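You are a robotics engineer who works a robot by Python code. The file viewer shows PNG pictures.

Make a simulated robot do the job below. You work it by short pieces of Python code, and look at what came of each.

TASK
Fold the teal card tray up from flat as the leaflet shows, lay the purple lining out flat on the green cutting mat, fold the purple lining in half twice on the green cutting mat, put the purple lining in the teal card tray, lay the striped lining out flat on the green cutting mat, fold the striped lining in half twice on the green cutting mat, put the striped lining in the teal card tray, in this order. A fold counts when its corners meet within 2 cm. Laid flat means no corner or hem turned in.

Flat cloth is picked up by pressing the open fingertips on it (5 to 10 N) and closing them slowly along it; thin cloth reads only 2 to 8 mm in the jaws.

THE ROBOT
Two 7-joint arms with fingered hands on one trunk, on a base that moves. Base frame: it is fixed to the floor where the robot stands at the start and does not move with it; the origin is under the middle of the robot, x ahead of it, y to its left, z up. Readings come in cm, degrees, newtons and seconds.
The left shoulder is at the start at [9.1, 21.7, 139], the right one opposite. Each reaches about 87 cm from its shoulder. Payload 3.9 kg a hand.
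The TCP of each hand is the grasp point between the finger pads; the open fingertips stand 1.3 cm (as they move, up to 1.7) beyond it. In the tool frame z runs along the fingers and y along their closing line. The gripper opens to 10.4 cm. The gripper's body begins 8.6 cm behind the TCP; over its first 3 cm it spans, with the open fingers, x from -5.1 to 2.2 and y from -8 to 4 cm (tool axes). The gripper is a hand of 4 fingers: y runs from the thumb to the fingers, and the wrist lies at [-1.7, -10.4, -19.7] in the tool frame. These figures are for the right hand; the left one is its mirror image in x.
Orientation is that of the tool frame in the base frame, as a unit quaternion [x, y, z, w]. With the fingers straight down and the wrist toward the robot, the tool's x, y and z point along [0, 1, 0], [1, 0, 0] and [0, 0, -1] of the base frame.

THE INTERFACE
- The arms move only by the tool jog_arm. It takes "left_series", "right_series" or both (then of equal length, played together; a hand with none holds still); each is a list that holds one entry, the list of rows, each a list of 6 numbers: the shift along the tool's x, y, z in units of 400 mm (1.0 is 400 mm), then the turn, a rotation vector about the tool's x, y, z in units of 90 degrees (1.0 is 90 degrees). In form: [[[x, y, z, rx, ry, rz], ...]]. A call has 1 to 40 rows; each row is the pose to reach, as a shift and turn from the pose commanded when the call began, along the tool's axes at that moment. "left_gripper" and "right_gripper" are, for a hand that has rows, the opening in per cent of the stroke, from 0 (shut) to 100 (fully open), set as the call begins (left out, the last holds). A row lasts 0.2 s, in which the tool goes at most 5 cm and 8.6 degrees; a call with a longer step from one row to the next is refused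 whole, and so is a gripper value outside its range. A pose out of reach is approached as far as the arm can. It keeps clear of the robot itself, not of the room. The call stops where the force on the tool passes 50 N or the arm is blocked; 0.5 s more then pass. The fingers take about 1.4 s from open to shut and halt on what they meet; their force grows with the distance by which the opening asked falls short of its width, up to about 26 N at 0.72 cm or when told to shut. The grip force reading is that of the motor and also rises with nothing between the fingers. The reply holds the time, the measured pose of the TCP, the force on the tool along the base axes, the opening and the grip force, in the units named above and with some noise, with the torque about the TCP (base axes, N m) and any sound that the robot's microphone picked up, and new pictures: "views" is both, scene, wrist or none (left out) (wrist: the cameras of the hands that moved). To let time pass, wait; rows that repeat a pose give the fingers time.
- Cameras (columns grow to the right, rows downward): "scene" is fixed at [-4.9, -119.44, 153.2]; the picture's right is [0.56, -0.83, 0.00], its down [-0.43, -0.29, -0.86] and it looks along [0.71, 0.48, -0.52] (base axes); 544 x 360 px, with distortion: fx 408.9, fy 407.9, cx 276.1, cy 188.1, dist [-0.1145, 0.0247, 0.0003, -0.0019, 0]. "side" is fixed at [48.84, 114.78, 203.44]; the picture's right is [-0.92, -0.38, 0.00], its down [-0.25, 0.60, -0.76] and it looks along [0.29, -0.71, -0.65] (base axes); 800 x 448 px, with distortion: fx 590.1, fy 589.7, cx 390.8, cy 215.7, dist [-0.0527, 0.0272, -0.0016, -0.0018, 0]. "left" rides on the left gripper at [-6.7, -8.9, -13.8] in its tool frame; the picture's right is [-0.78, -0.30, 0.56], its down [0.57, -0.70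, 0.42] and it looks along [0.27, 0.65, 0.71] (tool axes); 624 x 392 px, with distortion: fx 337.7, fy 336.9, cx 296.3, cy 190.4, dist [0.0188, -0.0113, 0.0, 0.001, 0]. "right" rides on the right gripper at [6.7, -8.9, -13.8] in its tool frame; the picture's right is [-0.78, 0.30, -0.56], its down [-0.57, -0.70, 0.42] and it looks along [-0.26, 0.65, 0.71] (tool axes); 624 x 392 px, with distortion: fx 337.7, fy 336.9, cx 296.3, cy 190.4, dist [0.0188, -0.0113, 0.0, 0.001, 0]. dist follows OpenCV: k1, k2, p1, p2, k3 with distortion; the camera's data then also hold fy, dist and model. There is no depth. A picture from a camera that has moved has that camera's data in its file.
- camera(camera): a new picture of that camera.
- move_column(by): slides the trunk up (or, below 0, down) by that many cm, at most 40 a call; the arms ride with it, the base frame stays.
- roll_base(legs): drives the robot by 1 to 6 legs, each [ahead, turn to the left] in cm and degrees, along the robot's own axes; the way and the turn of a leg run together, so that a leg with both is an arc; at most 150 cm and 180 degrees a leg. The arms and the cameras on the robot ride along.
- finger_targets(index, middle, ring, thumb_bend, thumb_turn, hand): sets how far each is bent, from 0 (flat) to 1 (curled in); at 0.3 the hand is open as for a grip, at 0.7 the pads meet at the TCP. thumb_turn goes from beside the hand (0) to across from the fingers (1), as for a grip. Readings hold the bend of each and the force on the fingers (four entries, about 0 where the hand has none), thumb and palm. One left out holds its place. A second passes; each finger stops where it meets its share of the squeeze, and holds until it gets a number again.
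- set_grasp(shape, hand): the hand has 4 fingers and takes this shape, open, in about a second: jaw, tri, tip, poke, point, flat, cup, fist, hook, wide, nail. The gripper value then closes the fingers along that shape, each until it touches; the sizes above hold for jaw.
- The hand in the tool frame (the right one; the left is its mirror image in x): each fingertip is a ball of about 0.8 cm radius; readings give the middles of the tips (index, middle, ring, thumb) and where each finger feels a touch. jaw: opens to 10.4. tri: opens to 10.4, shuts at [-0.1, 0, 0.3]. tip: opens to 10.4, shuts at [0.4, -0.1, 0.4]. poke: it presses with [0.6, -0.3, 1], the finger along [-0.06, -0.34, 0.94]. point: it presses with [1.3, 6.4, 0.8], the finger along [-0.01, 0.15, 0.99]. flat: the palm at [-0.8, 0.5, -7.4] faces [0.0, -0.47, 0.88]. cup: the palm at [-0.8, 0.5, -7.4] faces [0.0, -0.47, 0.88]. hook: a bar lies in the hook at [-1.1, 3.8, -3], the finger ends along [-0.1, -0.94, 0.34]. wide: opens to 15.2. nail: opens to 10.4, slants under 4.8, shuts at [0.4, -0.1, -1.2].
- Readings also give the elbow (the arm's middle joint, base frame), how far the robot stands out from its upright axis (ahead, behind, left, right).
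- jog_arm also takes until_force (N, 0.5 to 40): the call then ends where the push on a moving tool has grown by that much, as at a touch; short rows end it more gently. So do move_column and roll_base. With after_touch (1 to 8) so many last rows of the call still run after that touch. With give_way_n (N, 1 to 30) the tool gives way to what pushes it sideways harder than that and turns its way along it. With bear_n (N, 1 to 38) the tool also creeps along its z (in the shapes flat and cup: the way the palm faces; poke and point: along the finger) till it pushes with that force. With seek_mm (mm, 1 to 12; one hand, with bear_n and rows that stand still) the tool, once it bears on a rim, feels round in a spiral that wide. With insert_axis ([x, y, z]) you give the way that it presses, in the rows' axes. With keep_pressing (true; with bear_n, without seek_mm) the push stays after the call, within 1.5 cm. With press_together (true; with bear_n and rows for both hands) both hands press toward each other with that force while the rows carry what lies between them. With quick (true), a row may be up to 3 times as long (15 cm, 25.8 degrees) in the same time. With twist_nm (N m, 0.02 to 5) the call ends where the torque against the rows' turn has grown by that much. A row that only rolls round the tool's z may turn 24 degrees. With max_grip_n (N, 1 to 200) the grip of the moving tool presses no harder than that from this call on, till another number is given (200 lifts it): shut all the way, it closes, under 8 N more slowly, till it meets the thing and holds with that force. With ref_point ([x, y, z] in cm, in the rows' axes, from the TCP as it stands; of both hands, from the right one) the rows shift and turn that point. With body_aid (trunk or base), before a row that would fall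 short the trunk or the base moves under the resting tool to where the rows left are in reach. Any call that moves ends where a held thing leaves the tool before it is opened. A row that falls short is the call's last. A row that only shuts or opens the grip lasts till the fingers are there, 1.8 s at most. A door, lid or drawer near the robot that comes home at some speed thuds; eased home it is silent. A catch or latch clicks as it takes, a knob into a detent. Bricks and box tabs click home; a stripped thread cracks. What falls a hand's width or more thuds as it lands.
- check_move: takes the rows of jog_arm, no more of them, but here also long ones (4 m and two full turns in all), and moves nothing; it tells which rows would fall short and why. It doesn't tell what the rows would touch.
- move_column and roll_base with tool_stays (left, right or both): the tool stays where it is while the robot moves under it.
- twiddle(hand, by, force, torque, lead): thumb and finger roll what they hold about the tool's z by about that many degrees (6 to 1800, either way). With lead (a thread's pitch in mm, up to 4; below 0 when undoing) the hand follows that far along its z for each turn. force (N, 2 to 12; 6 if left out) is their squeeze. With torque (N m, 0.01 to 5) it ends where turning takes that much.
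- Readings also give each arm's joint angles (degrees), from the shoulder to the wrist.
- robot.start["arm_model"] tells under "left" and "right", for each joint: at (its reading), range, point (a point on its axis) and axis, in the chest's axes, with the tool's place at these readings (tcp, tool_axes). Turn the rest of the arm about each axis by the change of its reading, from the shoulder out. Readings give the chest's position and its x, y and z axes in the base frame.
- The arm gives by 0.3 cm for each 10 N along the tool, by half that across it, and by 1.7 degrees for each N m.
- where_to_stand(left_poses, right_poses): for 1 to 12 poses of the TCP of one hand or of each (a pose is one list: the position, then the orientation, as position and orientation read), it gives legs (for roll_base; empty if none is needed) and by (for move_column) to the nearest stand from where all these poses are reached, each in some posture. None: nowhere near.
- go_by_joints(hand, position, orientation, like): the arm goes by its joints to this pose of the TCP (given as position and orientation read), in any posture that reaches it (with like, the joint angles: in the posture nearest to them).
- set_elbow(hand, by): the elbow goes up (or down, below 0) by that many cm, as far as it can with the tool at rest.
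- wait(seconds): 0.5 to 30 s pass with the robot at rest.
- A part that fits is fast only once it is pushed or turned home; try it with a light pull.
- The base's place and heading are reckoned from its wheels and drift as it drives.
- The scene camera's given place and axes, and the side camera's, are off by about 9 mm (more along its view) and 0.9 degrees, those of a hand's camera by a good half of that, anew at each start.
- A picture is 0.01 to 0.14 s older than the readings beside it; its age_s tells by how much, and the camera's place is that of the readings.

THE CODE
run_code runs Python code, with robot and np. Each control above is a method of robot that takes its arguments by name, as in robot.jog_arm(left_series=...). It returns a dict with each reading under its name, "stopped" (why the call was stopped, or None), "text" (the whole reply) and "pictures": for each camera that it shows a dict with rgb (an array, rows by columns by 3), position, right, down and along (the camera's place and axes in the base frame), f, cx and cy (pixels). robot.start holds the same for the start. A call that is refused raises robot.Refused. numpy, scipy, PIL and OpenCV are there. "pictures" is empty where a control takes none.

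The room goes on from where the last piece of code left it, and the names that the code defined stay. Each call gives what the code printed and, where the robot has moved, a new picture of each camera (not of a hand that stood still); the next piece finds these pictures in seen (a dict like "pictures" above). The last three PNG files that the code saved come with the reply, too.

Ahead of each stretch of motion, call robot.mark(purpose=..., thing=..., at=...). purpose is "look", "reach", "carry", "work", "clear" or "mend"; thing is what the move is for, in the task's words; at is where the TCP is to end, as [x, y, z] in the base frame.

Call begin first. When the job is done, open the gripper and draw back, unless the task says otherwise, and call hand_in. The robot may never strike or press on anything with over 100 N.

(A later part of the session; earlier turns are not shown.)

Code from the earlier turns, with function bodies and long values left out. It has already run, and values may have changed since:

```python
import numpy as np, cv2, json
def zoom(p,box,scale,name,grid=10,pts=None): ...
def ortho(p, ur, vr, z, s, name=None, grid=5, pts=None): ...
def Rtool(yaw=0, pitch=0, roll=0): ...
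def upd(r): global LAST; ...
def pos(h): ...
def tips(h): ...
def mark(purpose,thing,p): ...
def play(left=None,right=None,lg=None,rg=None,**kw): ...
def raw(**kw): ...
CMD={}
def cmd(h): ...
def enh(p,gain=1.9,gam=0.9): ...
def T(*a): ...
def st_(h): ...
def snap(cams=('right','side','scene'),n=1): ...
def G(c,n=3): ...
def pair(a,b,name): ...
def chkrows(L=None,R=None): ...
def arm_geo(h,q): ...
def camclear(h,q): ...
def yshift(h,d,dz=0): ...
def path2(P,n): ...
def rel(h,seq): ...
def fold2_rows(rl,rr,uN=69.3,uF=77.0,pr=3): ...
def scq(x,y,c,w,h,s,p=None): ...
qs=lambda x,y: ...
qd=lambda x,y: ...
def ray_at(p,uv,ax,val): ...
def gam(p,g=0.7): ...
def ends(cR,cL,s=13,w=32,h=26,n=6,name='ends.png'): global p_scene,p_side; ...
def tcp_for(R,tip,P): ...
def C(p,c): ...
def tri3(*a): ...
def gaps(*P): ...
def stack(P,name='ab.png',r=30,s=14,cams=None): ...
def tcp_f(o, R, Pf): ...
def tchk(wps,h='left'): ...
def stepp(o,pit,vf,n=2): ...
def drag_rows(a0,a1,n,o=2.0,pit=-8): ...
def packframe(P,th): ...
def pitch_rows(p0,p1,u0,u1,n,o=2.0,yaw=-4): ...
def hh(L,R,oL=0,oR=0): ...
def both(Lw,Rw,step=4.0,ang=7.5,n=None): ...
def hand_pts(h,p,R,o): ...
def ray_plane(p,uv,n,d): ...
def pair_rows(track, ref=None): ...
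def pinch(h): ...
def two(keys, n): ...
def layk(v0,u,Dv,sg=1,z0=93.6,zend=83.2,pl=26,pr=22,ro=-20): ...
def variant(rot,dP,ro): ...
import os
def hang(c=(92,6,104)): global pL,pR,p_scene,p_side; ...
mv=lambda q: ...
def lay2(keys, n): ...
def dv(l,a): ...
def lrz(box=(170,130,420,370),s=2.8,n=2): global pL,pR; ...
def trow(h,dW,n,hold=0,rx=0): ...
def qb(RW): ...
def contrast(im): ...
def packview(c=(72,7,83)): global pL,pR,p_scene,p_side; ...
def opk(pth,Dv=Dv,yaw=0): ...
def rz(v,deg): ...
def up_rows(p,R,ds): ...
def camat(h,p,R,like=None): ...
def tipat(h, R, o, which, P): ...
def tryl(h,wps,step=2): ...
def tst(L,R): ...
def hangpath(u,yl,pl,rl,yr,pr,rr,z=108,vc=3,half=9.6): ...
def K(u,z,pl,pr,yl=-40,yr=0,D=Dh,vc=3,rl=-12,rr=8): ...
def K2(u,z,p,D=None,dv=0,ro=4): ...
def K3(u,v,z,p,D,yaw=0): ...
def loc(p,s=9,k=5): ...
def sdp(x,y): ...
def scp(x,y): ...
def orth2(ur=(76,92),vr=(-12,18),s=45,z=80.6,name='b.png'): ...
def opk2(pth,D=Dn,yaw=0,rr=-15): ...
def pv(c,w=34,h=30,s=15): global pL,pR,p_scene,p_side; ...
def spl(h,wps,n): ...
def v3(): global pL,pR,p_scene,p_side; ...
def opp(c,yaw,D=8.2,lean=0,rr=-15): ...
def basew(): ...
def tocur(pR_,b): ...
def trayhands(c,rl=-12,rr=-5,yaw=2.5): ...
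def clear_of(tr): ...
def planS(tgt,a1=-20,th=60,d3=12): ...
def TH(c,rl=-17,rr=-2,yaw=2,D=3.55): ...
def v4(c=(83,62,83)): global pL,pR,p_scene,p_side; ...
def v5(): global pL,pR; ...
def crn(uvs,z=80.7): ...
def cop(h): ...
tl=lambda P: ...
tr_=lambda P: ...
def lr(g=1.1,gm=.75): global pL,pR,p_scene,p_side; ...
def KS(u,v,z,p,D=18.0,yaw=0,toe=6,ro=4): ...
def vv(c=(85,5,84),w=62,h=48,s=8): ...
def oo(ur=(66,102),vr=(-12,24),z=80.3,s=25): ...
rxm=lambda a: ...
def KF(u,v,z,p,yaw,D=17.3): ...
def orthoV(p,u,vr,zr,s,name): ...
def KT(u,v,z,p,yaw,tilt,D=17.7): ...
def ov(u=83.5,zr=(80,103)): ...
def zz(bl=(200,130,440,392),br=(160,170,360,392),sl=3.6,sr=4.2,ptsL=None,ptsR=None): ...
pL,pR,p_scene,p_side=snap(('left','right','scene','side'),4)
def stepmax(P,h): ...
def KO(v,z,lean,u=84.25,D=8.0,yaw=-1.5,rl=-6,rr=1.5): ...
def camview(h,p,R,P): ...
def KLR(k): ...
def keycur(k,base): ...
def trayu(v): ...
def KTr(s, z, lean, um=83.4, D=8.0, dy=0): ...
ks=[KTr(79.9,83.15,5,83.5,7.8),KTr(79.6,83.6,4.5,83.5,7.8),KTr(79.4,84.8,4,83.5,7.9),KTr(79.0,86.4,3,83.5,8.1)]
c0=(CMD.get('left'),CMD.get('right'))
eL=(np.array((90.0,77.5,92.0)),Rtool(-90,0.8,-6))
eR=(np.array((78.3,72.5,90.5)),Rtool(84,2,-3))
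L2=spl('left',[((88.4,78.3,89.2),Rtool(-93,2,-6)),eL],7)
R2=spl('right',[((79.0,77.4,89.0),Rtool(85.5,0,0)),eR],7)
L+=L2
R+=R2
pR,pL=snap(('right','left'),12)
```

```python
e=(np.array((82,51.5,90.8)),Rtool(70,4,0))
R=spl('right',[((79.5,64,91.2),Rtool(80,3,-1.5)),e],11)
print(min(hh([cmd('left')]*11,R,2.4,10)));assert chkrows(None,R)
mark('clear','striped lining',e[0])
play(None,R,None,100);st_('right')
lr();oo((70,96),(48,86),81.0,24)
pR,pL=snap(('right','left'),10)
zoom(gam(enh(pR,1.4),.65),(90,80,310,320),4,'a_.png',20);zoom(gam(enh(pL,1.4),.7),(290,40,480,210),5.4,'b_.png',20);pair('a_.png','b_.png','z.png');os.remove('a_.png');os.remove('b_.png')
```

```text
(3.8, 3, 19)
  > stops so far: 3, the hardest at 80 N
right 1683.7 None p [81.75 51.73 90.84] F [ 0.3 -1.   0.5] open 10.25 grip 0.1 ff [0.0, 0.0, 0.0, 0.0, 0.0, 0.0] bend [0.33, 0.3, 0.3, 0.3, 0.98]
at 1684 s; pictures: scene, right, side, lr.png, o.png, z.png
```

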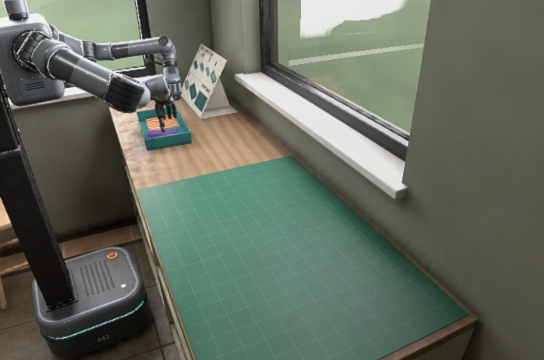

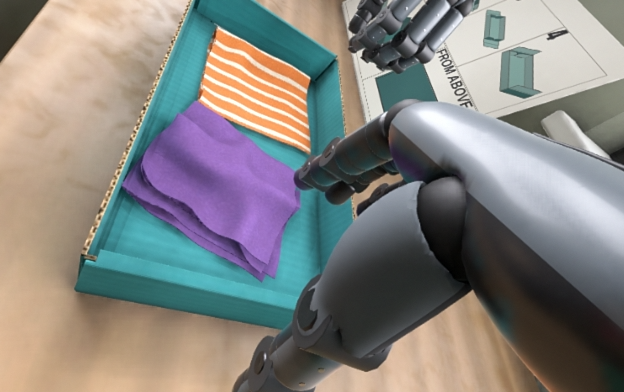

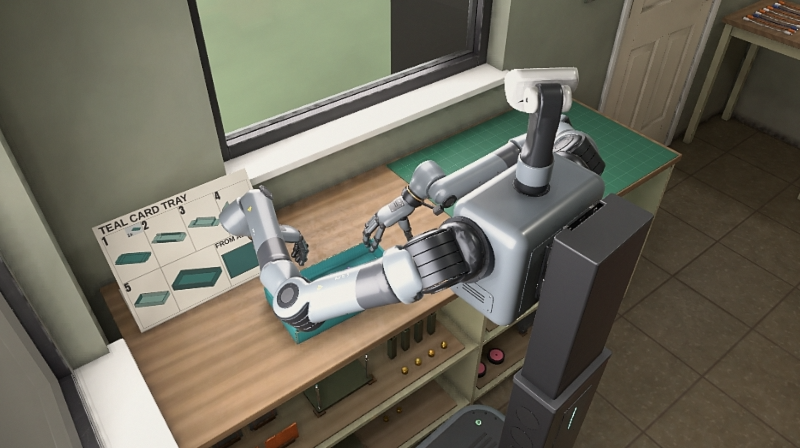

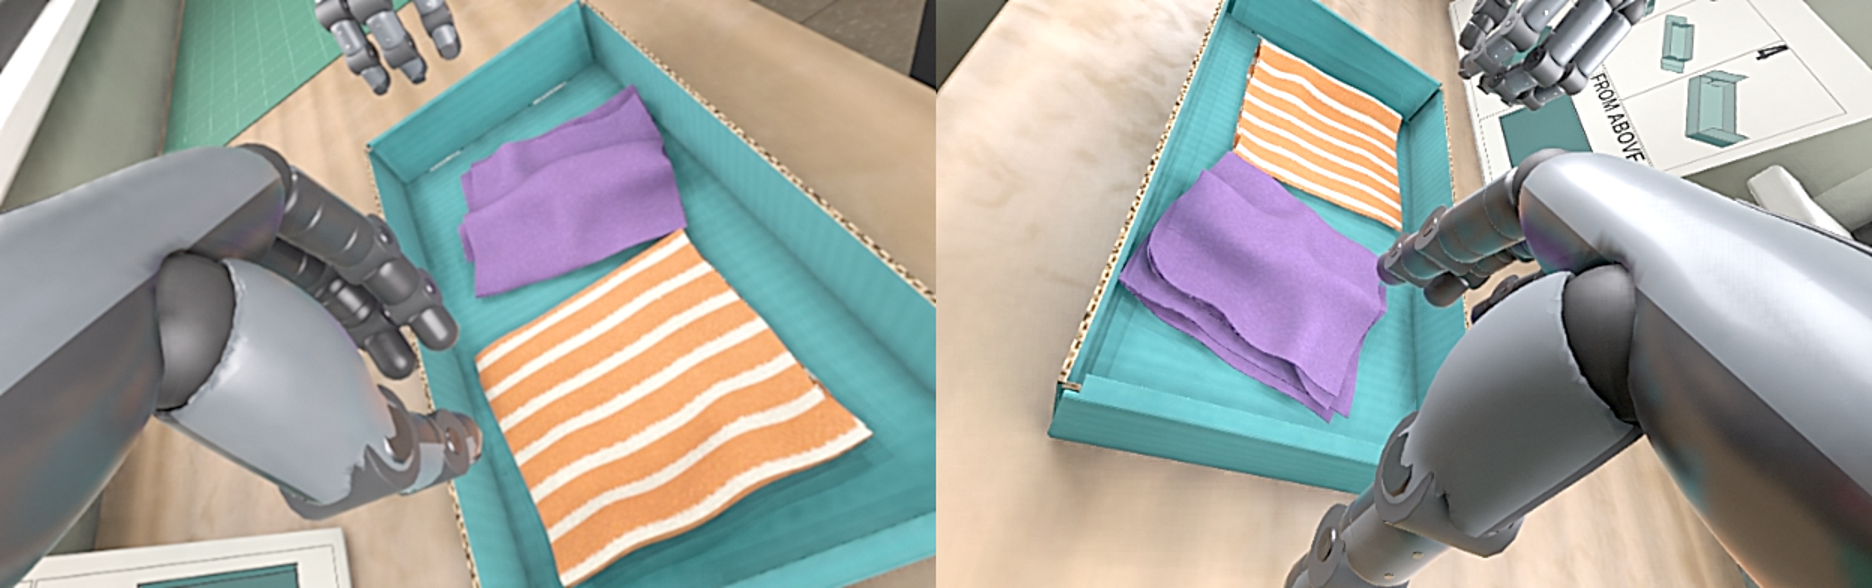

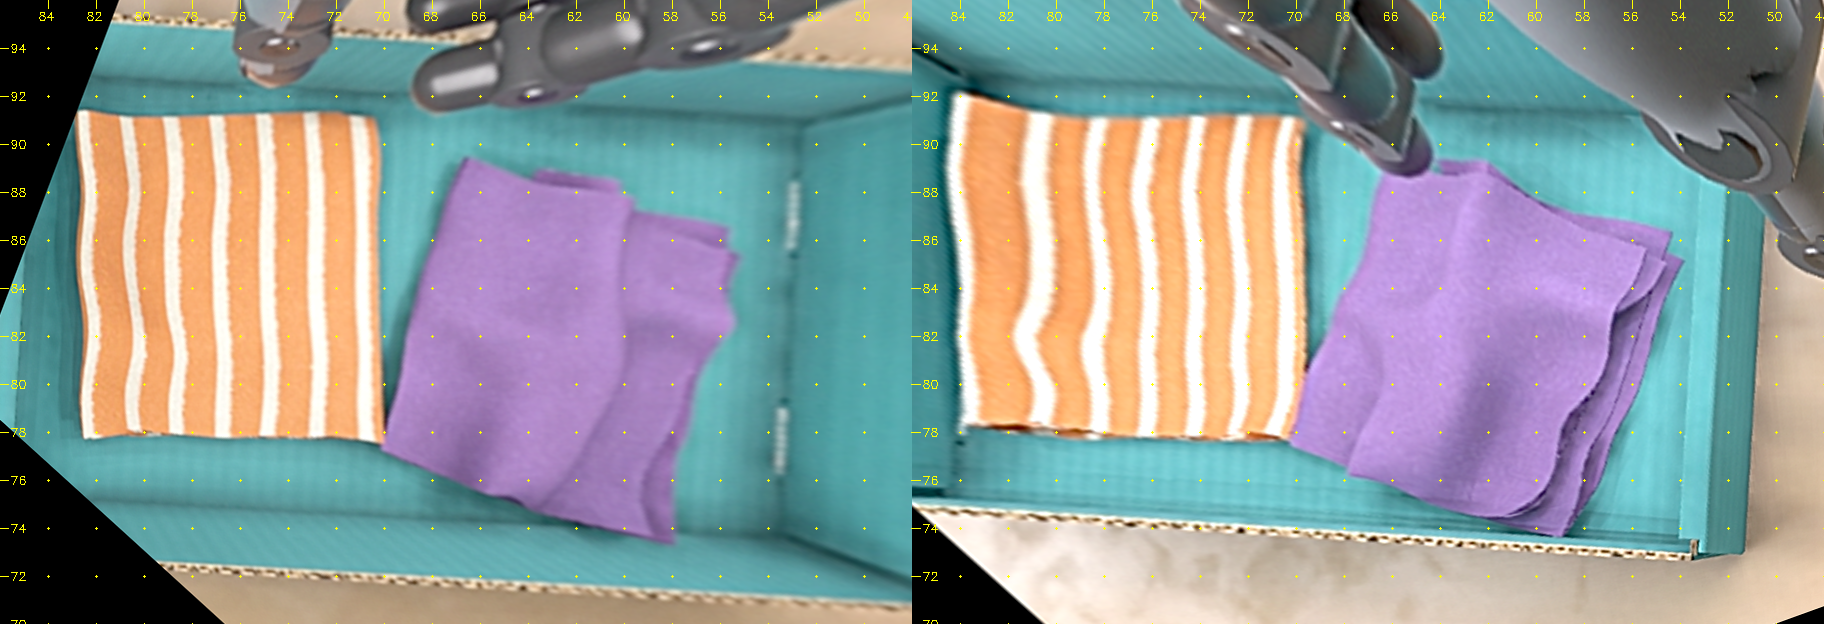

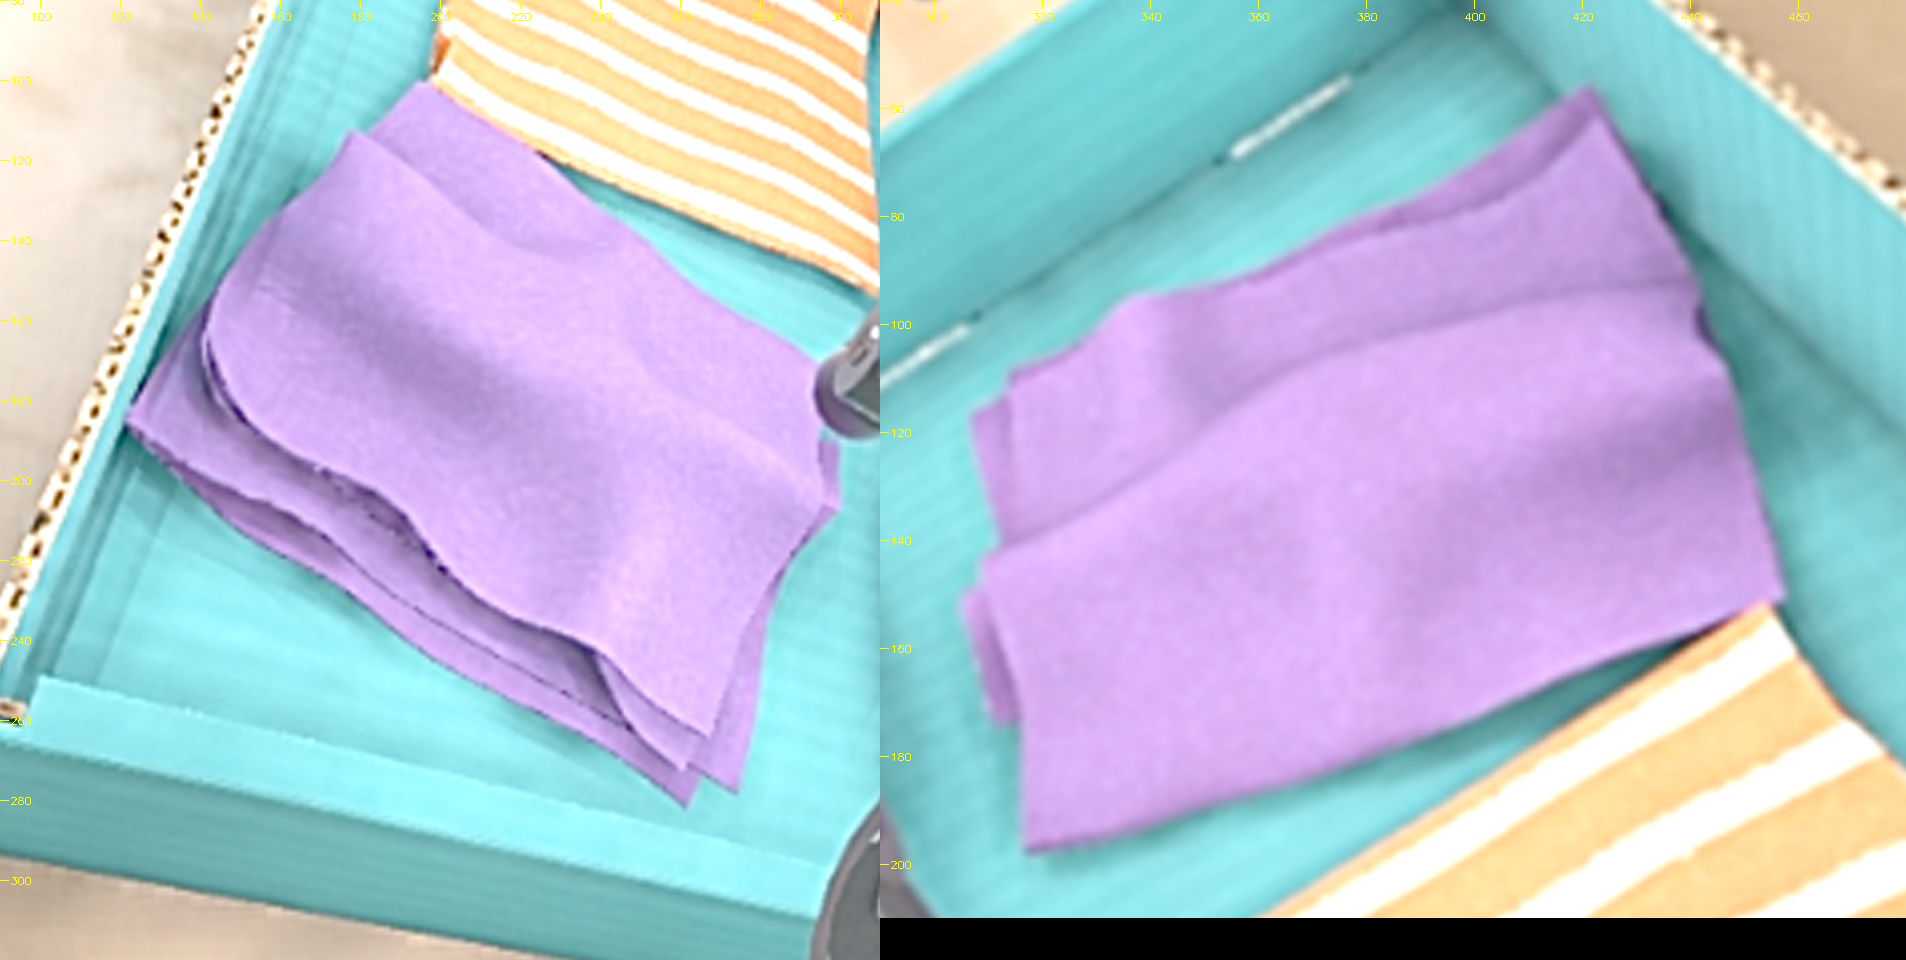

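```python
top=T((pL,(313.3,109.5)),(pR,(267,264)));sec=T((pL,(307,116.5)),(pR,(274.5,278)))
print('top',top,'second',sec)
for z in (80.35,80.7,81.0): print(z,'bottom',ray_at(pR,(262,281.5),2,z),'third',ray_at(pR,(260.5,272.5),2,z),'2nd',ray_at(pR,(274.5,278),2,z))
print('lower nose',T((pL,(421,56.5)),(pR,(121.5,186))))
for uv in [(141,158),(141,165),(143,175),(147,183)]: print(uv,T((pL,(422.5,61)),(pR,uv)))
zoom(gam(enh(pR,1.5),.6),(110,130,190,215),11,'a_.png',10);zoom(gam(enh(pL,1.5),.65),(385,45,455,115),13,'b_.png',10);pair('a_.png','b_.png','z.png');os.remove('a_.png');os.remove('b_.png')
zoom(gam(enh(pR,1.3),.7),(185,60,325,165),9,'z2.png',10)
```

```text
top (array([85.5, 55.4, 81.1]), array([[-0.5,  0.1],
       [-0.7, -0.2]])) second (array([86.7, 54.7, 80.3]), array([[-1.2,  0.1],
       [-1.6, -0.5]]))
80.35 bottom [85.6 54.1 80.4] third [85.4 54.9 80.4] 2nd [86.8 54.6 80.4]
80.7 bottom [85.4 54.  80.7] third [85.2 54.7 80.7] 2nd [86.6 54.5 80.7]
81.0 bottom [85.2 53.9 81. ] third [85.1 54.6 81. ] 2nd [86.4 54.4 81. ]
lower nose (array([73.6, 58.6, 81.5]), array([[-0.2,  0.1],
       [-0.2, -0.1]]))
(141, 158) (array([74.3, 60.6, 82.6]), array([[ 0.6, -0.3],
       [ 0.8,  0.5]]))
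(141, 165) (array([74.3, 60.2, 82.3]), array([[-0.8,  0.4],
       [-1. , -0.7]]))
(143, 175) (array([74.4, 59.8, 82. ]), array([[-3.4,  1.8],
       [-4.3, -2.7]]))
(147, 183) (array([74.6, 59.5, 81.8]), array([[-6.2,  3. ],
       [-7.6, -4.9]]))
at 1684 s; pictures: z.png, z2.png
```

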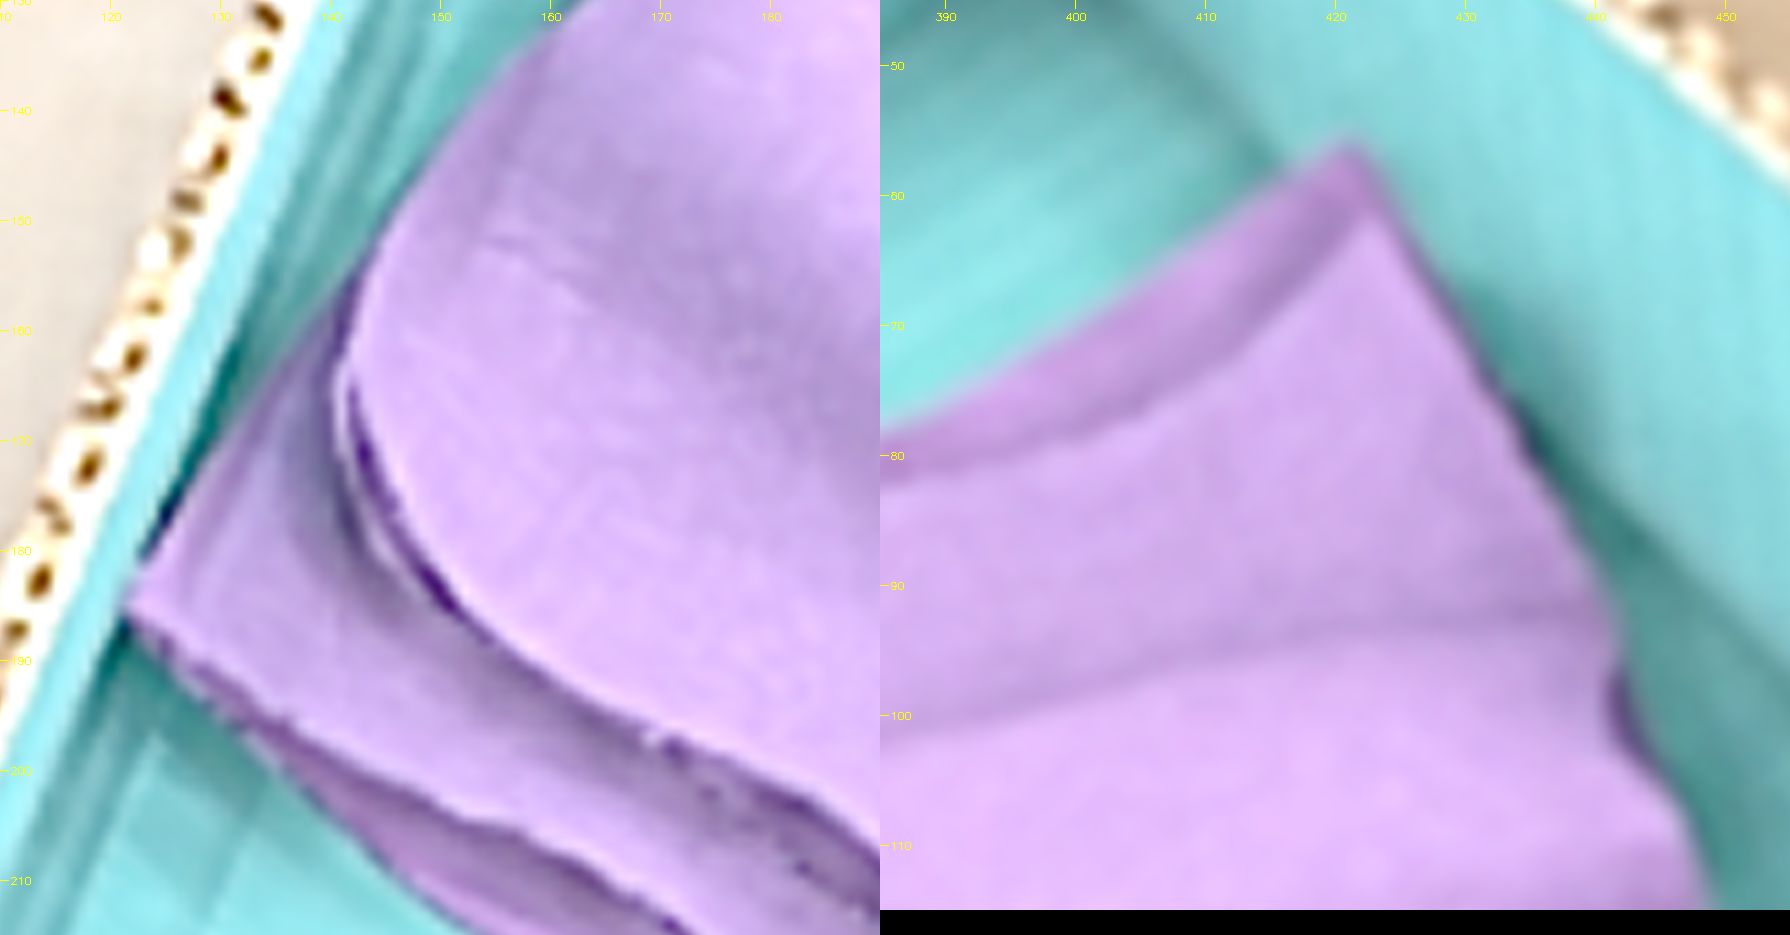

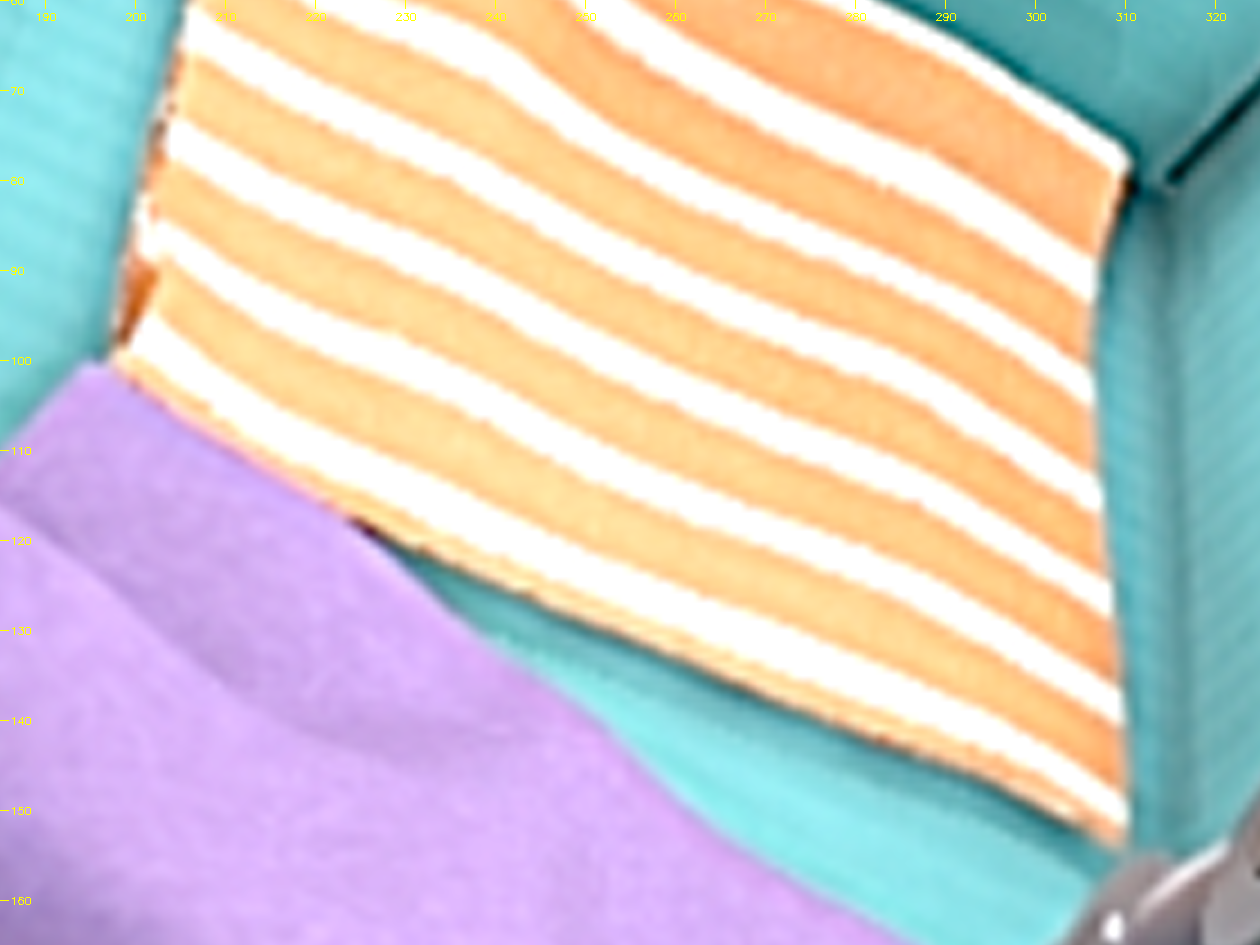

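```python
print('far hump lower',T((pL,(305,150)),(pR,(299.5,208))),'far hump top',T((pL,(309.5,143)),(pR,(296,204))))
print('spine near',T((pL,(457.5,150)),(pR,(194.5,100.5))))
for uv in [(441,93),(441,99),(444,104),(446,107),(448,115),(450,122),(452,130)]:
    print(uv,[ (q,T((pL,uv),(pR,q))[0].tolist(),float(np.abs(T((pL,uv),(pR,q))[1]).max())) for q in [(177.5,112.5),(170,124),(160,131),(150,143)]])
zoom(gam(enh(p_scene,1.4),.8),(140,120,185,145),24,'z.png',5)
```

```text
far hump lower (array([88.4, 61.2, 82. ]), array([[-1. ,  0.1],
       [-1.1, -0.3]])) far hump top (array([87.6, 61.1, 82.5]), array([[-1.4,  0.1],
       [-1.5, -0.5]]))
spine near (array([77.4, 70.1, 81.1]), array([[-1.1,  0.4],
       [-0.7, -0.6]]))
(441, 93) [((177.5, 112.5), [75.7, 65.7, 83.1], 1.4), ((170, 124), [75.5, 65.0, 82.3], 1.9), ((160, 131), [75.1, 64.4, 81.7], 0.4), ((150, 143), [74.7, 63.6, 80.8], 0.2)]
(441, 99) [((177.5, 112.5), [75.9, 66.0, 82.8], 0.3), ((170, 124), [75.6, 65.3, 82.0], 0.8), ((160, 131), [75.2, 64.7, 81.3], 0.7), ((150, 143), [74.9, 63.9, 80.4], 0.9)]
(444, 104) [((177.5, 112.5), [75.9, 66.4, 82.5], 0.6), ((170, 124), [75.6, 65.6, 81.6], 1.1), ((160, 131), [75.2, 65.1, 80.9], 0.4), ((150, 143), [74.9, 64.3, 80.0], 0.6)]
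(446, 107) [((177.5, 112.5), [75.9, 66.6, 82.2], 0.9), ((170, 124), [75.7, 65.9, 81.4], 1.4), ((160, 131), [75.3, 65.3, 80.7], 0.2), ((150, 143), [74.9, 64.5, 79.7], 0.4)]
(448, 115) [((177.5, 112.5), [76.1, 67.1, 81.8], 0.3), ((170, 124), [75.8, 66.3, 80.9], 0.8), ((160, 131), [75.4, 65.8, 80.1], 0.9), ((150, 143), [75.0, 65.0, 79.1], 1.0)]
(450, 122) [((177.5, 112.5), [76.2, 67.5, 81.3], 0.2), ((170, 124), [75.9, 66.8, 80.4], 0.3), ((160, 131), [75.5, 66.2, 79.6], 1.3), ((150, 143), [75.1, 65.4, 78.6], 1.5)]
(452, 130) [((177.5, 112.5), [76.3, 68.0, 80.8], 0.9), ((170, 124), [76.0, 67.2, 79.9], 0.3), ((160, 131), [75.6, 66.7, 79.1], 2.0), ((150, 143), [75.2, 65.9, 78.0], 2.2)]
at 1684 s; pictures: z.png
```

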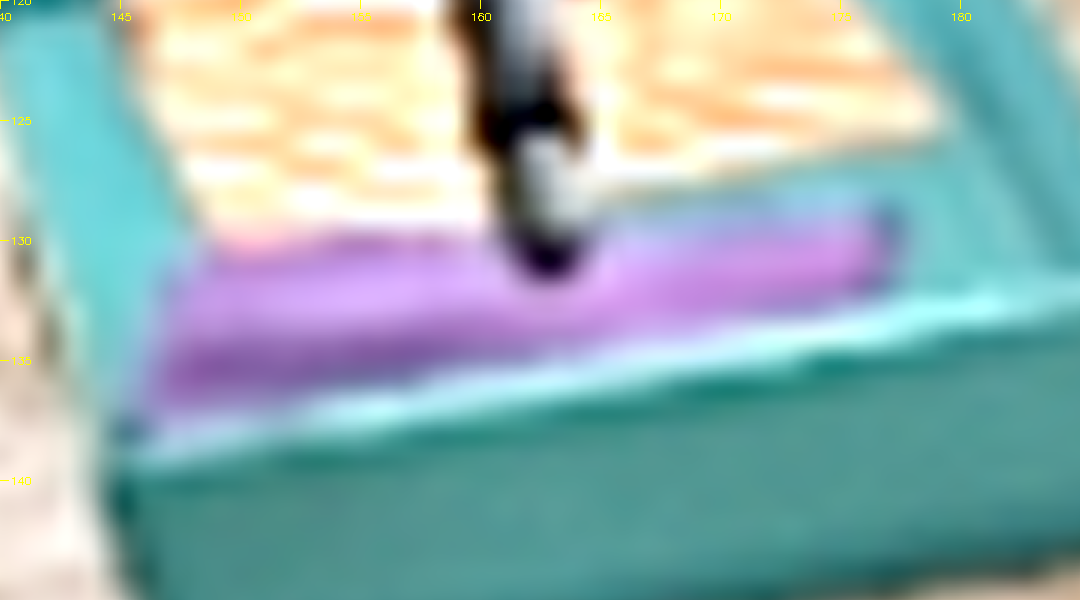

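```python
Rm=Rtool(-100,6,-6);e=(np.array((78.4,67.3,84.4)),Rm)
L=spl('left',[((83,71.2,89.5),Rtool(-96,4,-6)),((78.9,67.7,86.4),Rm),e],12)
Rr=[cmd('right')]*len(L)
print(min(hh(L,Rr,0.6,10.4)),hh([(e[0]-np.array((0,0,2.4)),Rm)],Rr[:1],8,10.4))
assert chkrows(L+[(e[0]-np.array((0,0,2.4)),Rm)],None)
mark('mend','purple lining',e[0])
play(L,None,6,None);st_('left');print(np.round(tips('left'),1))
lr();zz((200,150,560,392),(90,60,310,320),3,3.6)
```

```text
(3.8, 23, 3) [(3.5, 21, 0)]
  > stops so far: 3, the hardest at 80 N
left 1686.5 None p [78.39 67.37 84.54] F [ 0.   0.1 -0.1] open 0.59 grip 0.0 ff [0.1, 0.0, 0.1, 0.0, 0.0, 0.0] bend [0.68, 0.67, 0.67, 0.68, 1.0]
[[77.3 66.4 84.3]
 [79.3 66.  84.2]
 [81.1 65.7 84.4]
 [78.5 68.5 84.1]]
at 1687 s; pictures: scene, left, side, lr.png, hb.png
```

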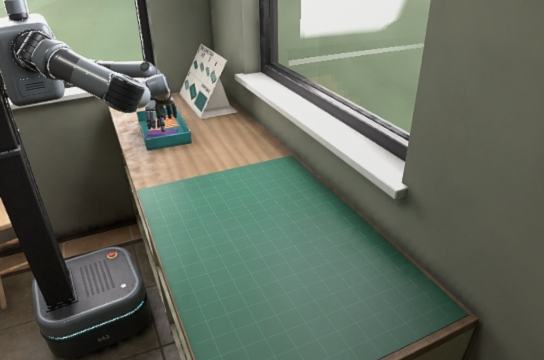

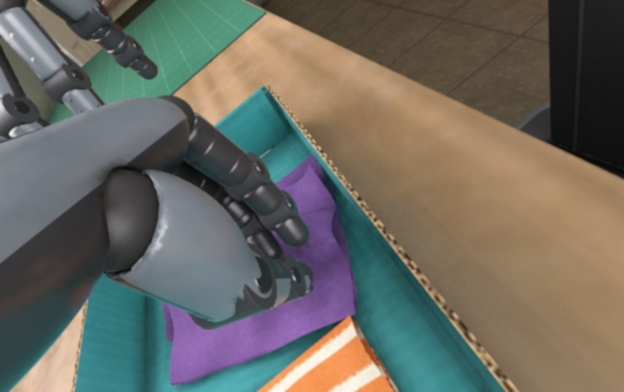

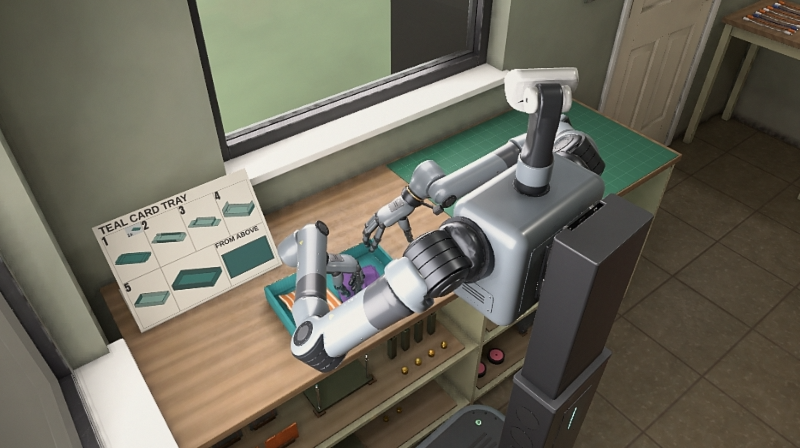

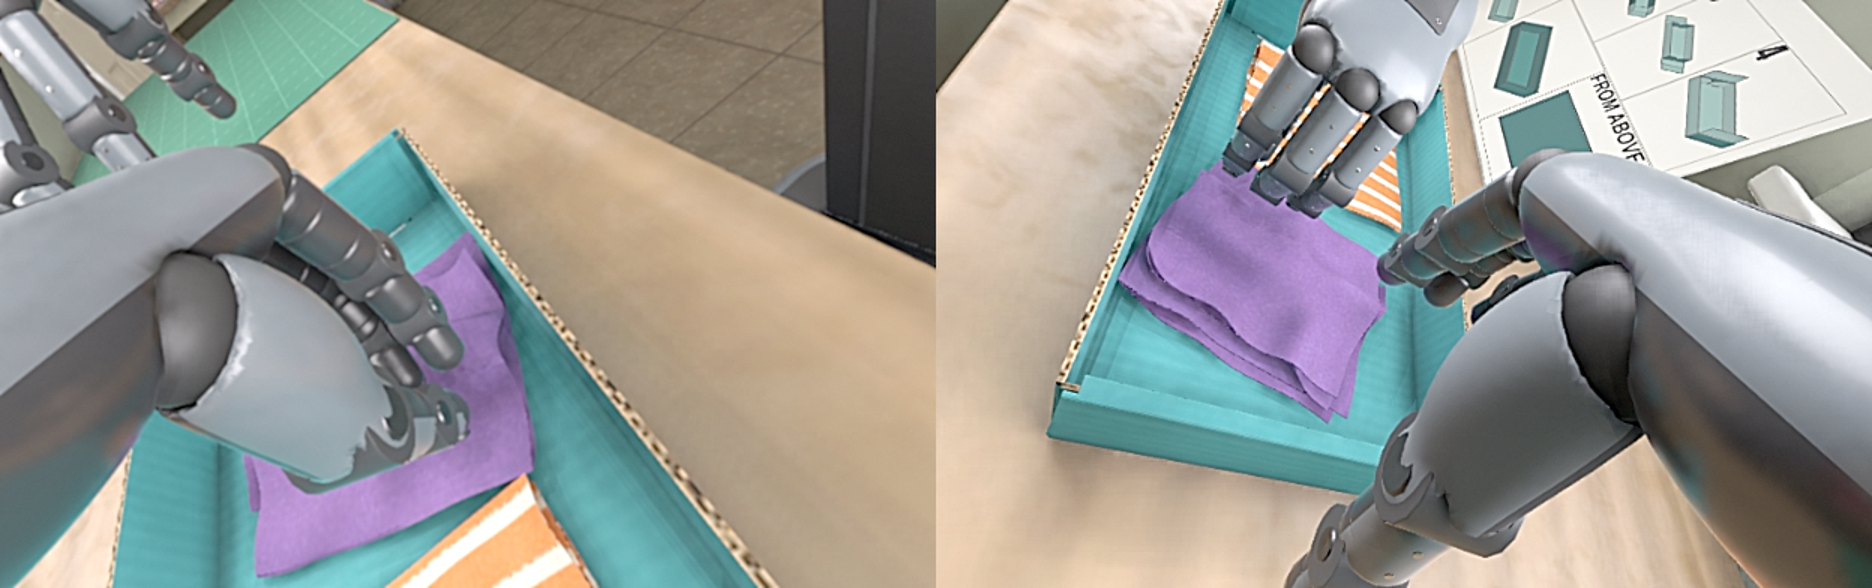

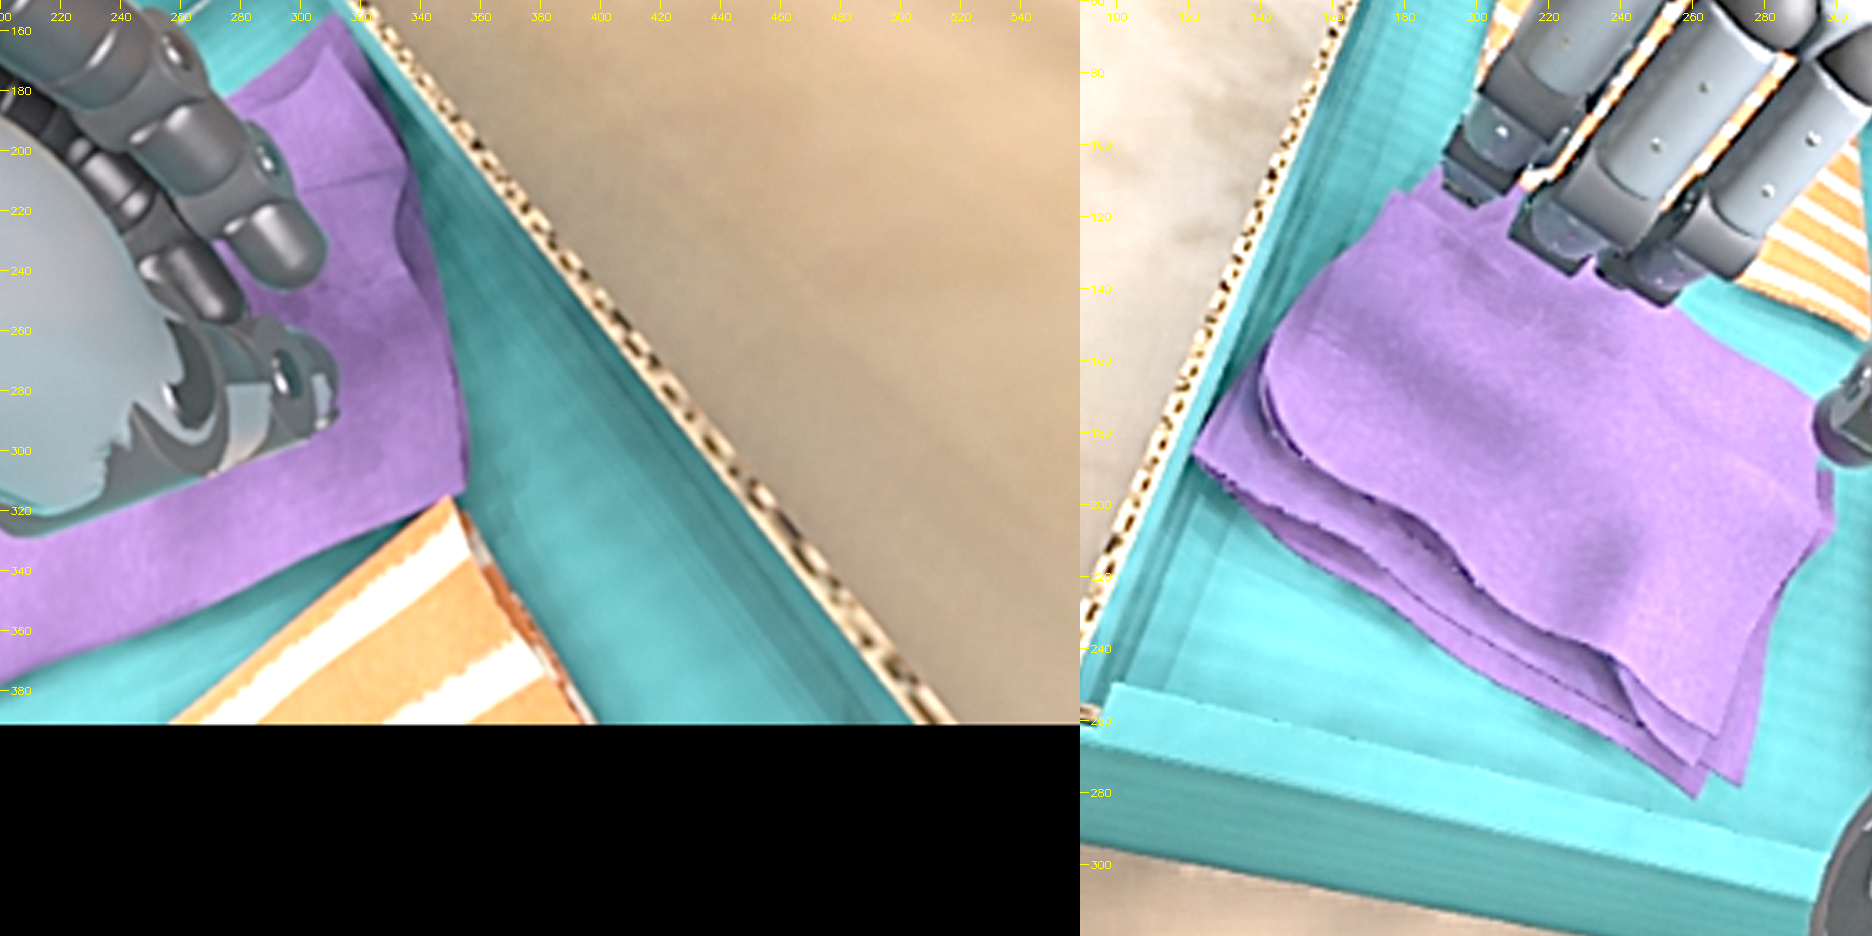

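```python
print('top nose',T((pL,(309,164)),(pR,(141,163))),'lower',T((pL,(310.5,153.5)),(pR,(121.5,186))),'crest',T((pL,(331,228)),(pR,(177.5,112.5))))
mark('mend','purple lining',(78.4,67.3,82.0))
raw(left_series=trow('left',(0,0,-2.2),4,3),bear_n=4);CMD['left']=None
st_('left');print(cop('left'));print(np.round(tips('left'),2))
lr();zz((200,120,420,392),(90,60,310,320),3.5,3.6)
```

```text
top nose (array([74.4, 60.2, 82.3]), array([[-0.9,  0.6],
       [-1.1, -0.4]])) lower (array([73.7, 58.4, 81.5]), array([[-0.4,  0.3],
       [-0.6, -0.2]])) crest (array([75.9, 66.1, 82.5]), array([[-2.4,  1.5],
       [-2. , -0.7]]))
  > stops so far: 3, the hardest at 80 N
left 1688.4 None p [78.32 67.19 81.89] F [ 0.2 -1.5  3.6] open 0.5 grip 0.0 ff [0.0, 0.0, 0.0, 0.1, 0.0, 0.0] bend [0.68, 0.67, 0.67, 0.68, 1.0]
(array([ 0.2, -1.5,  3.6]), array([1.4, 0.8]))
[[77.26 66.24 81.66]
 [79.22 65.87 81.52]
 [81.03 65.55 81.71]
 [78.51 68.31 81.46]]
at 1689 s; pictures: scene, left, side, lr.png, hb.png
```

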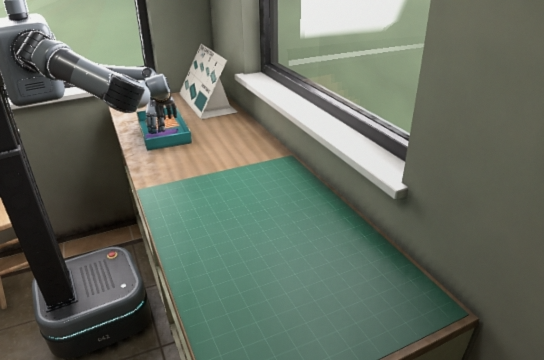

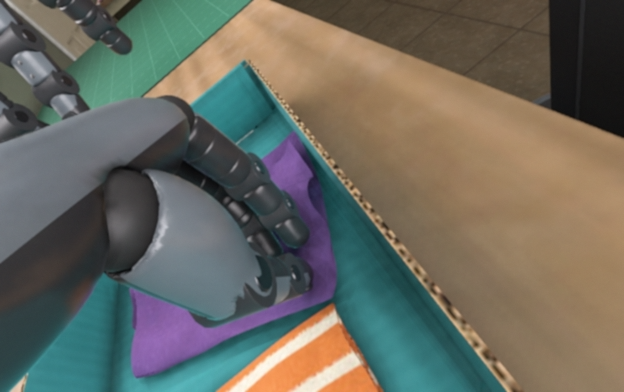

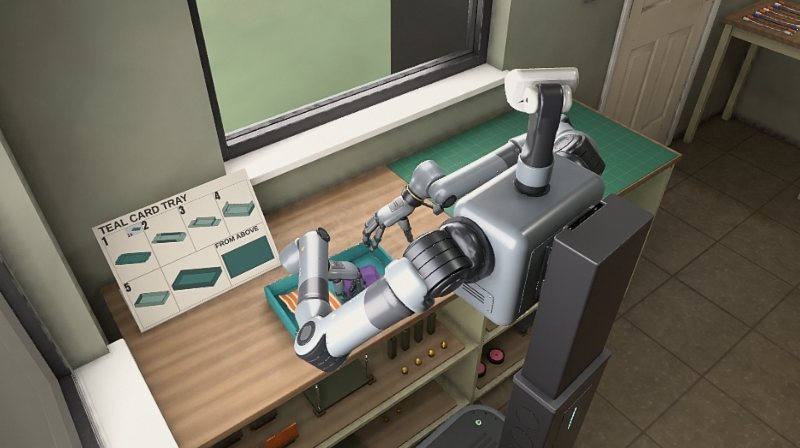

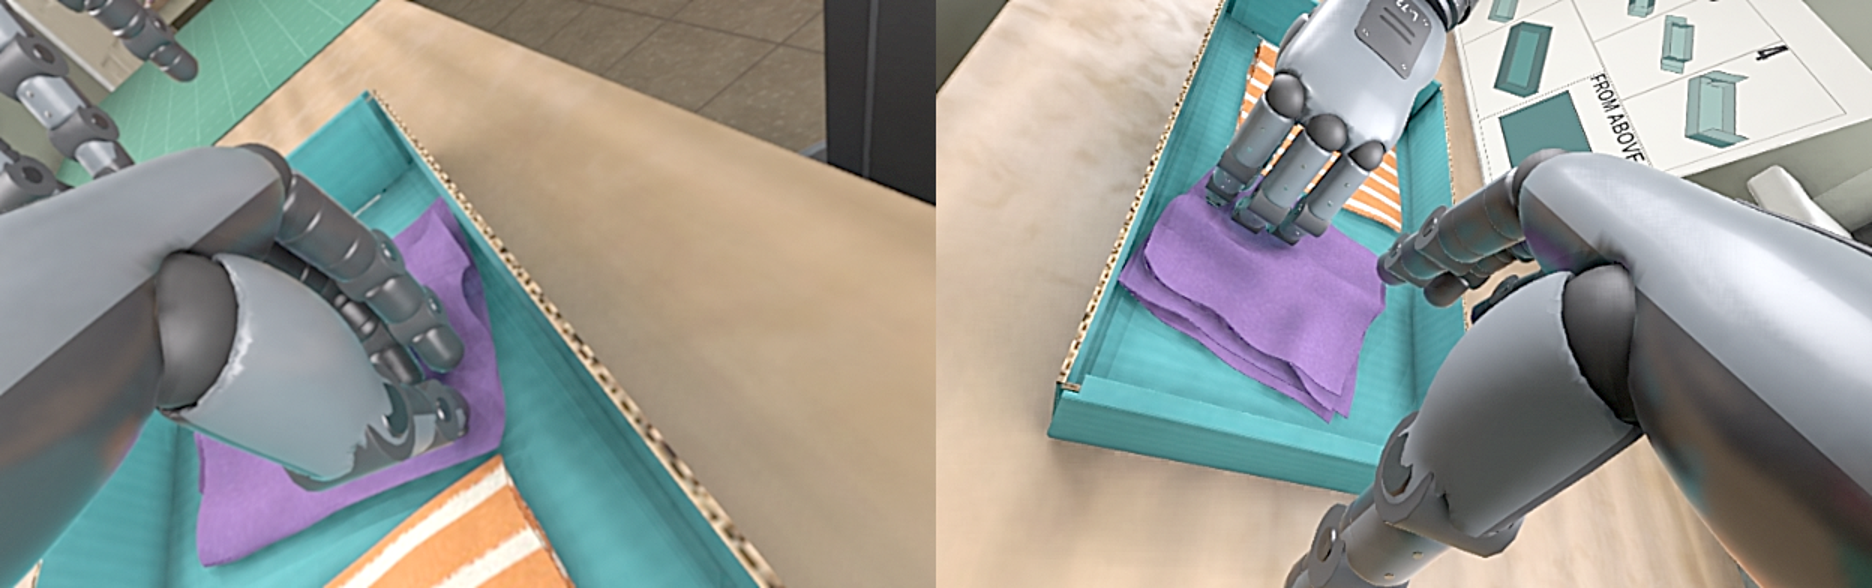

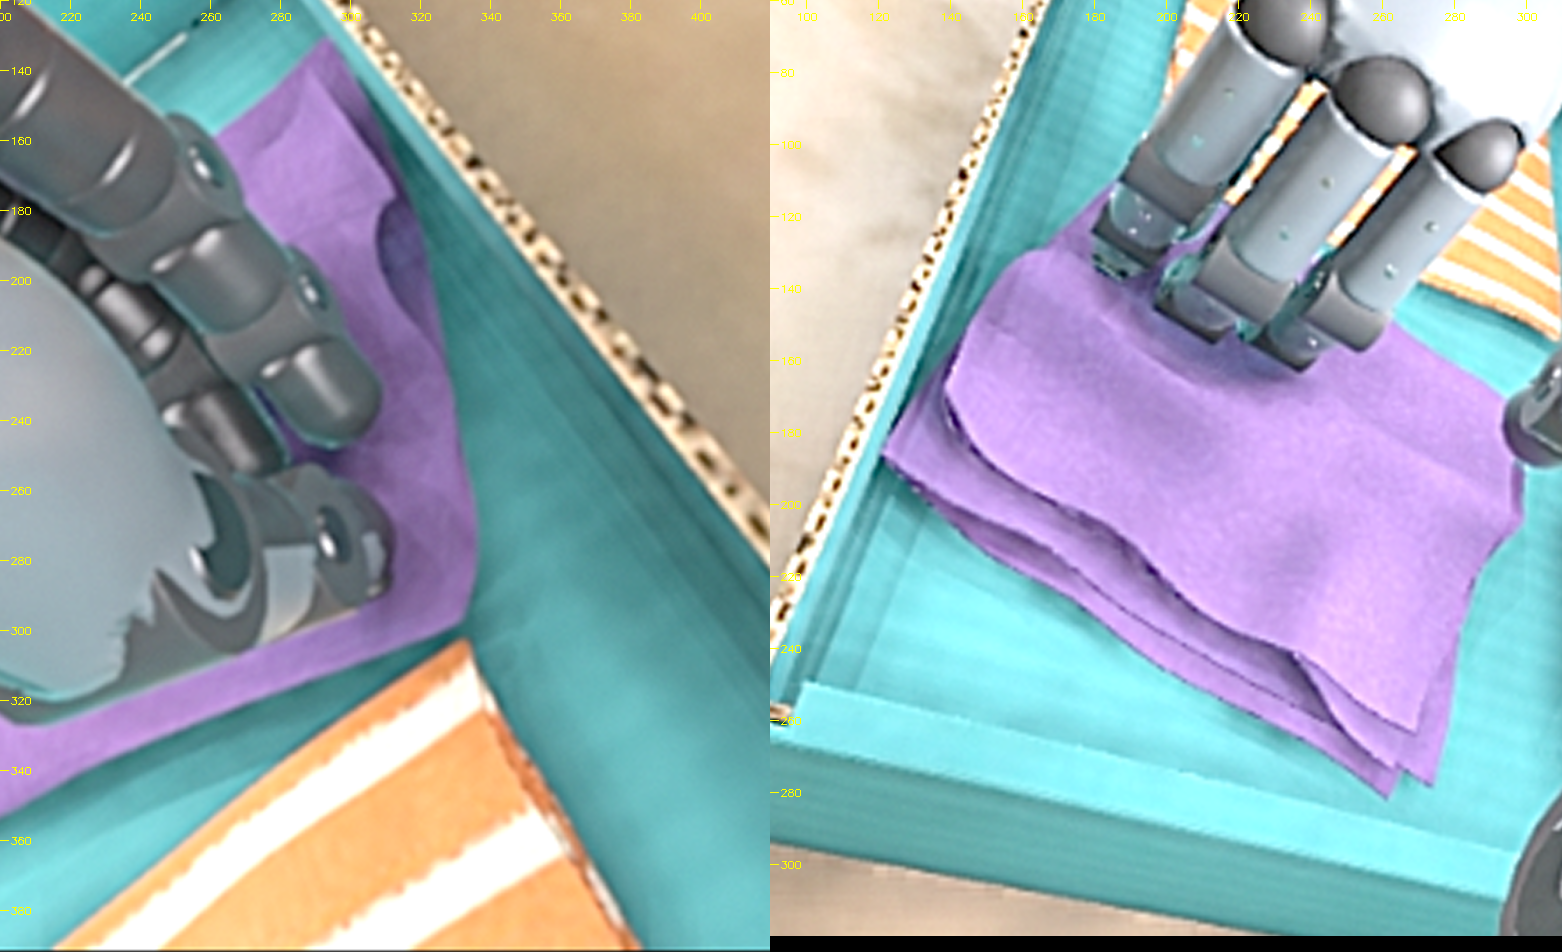

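```python
mark('mend','purple lining',pos('left'))
r=upd(robot.finger_targets(index=0.5,middle=0.5,ring=0.52,hand='left'));CMD['left']=None
st_('left');print(cop('left'));print(np.round(tips('left'),2))
lr();zz((200,100,420,392),(90,60,310,320),3.3,3.6)
```

```text
left 1689.7 None p [78.28 67.19 81.86] F [-0.4 -0.5  3.3] open 3.13 grip 0.0 ff [0.0, 0.0, 0.0, 0.0, 0.0, 0.0] bend [0.5, 0.5, 0.52, 0.66, 1.0]
(array([-0.4, -0.5,  3.3]), array([0.7, 1.1]))
[[76.66 64.09 81.9 ]
 [78.75 63.68 81.74]
 [80.85 63.62 81.89]
 [78.48 68.34 81.57]]
at 1690 s; pictures: scene, left, side, lr.png, hb.png
```

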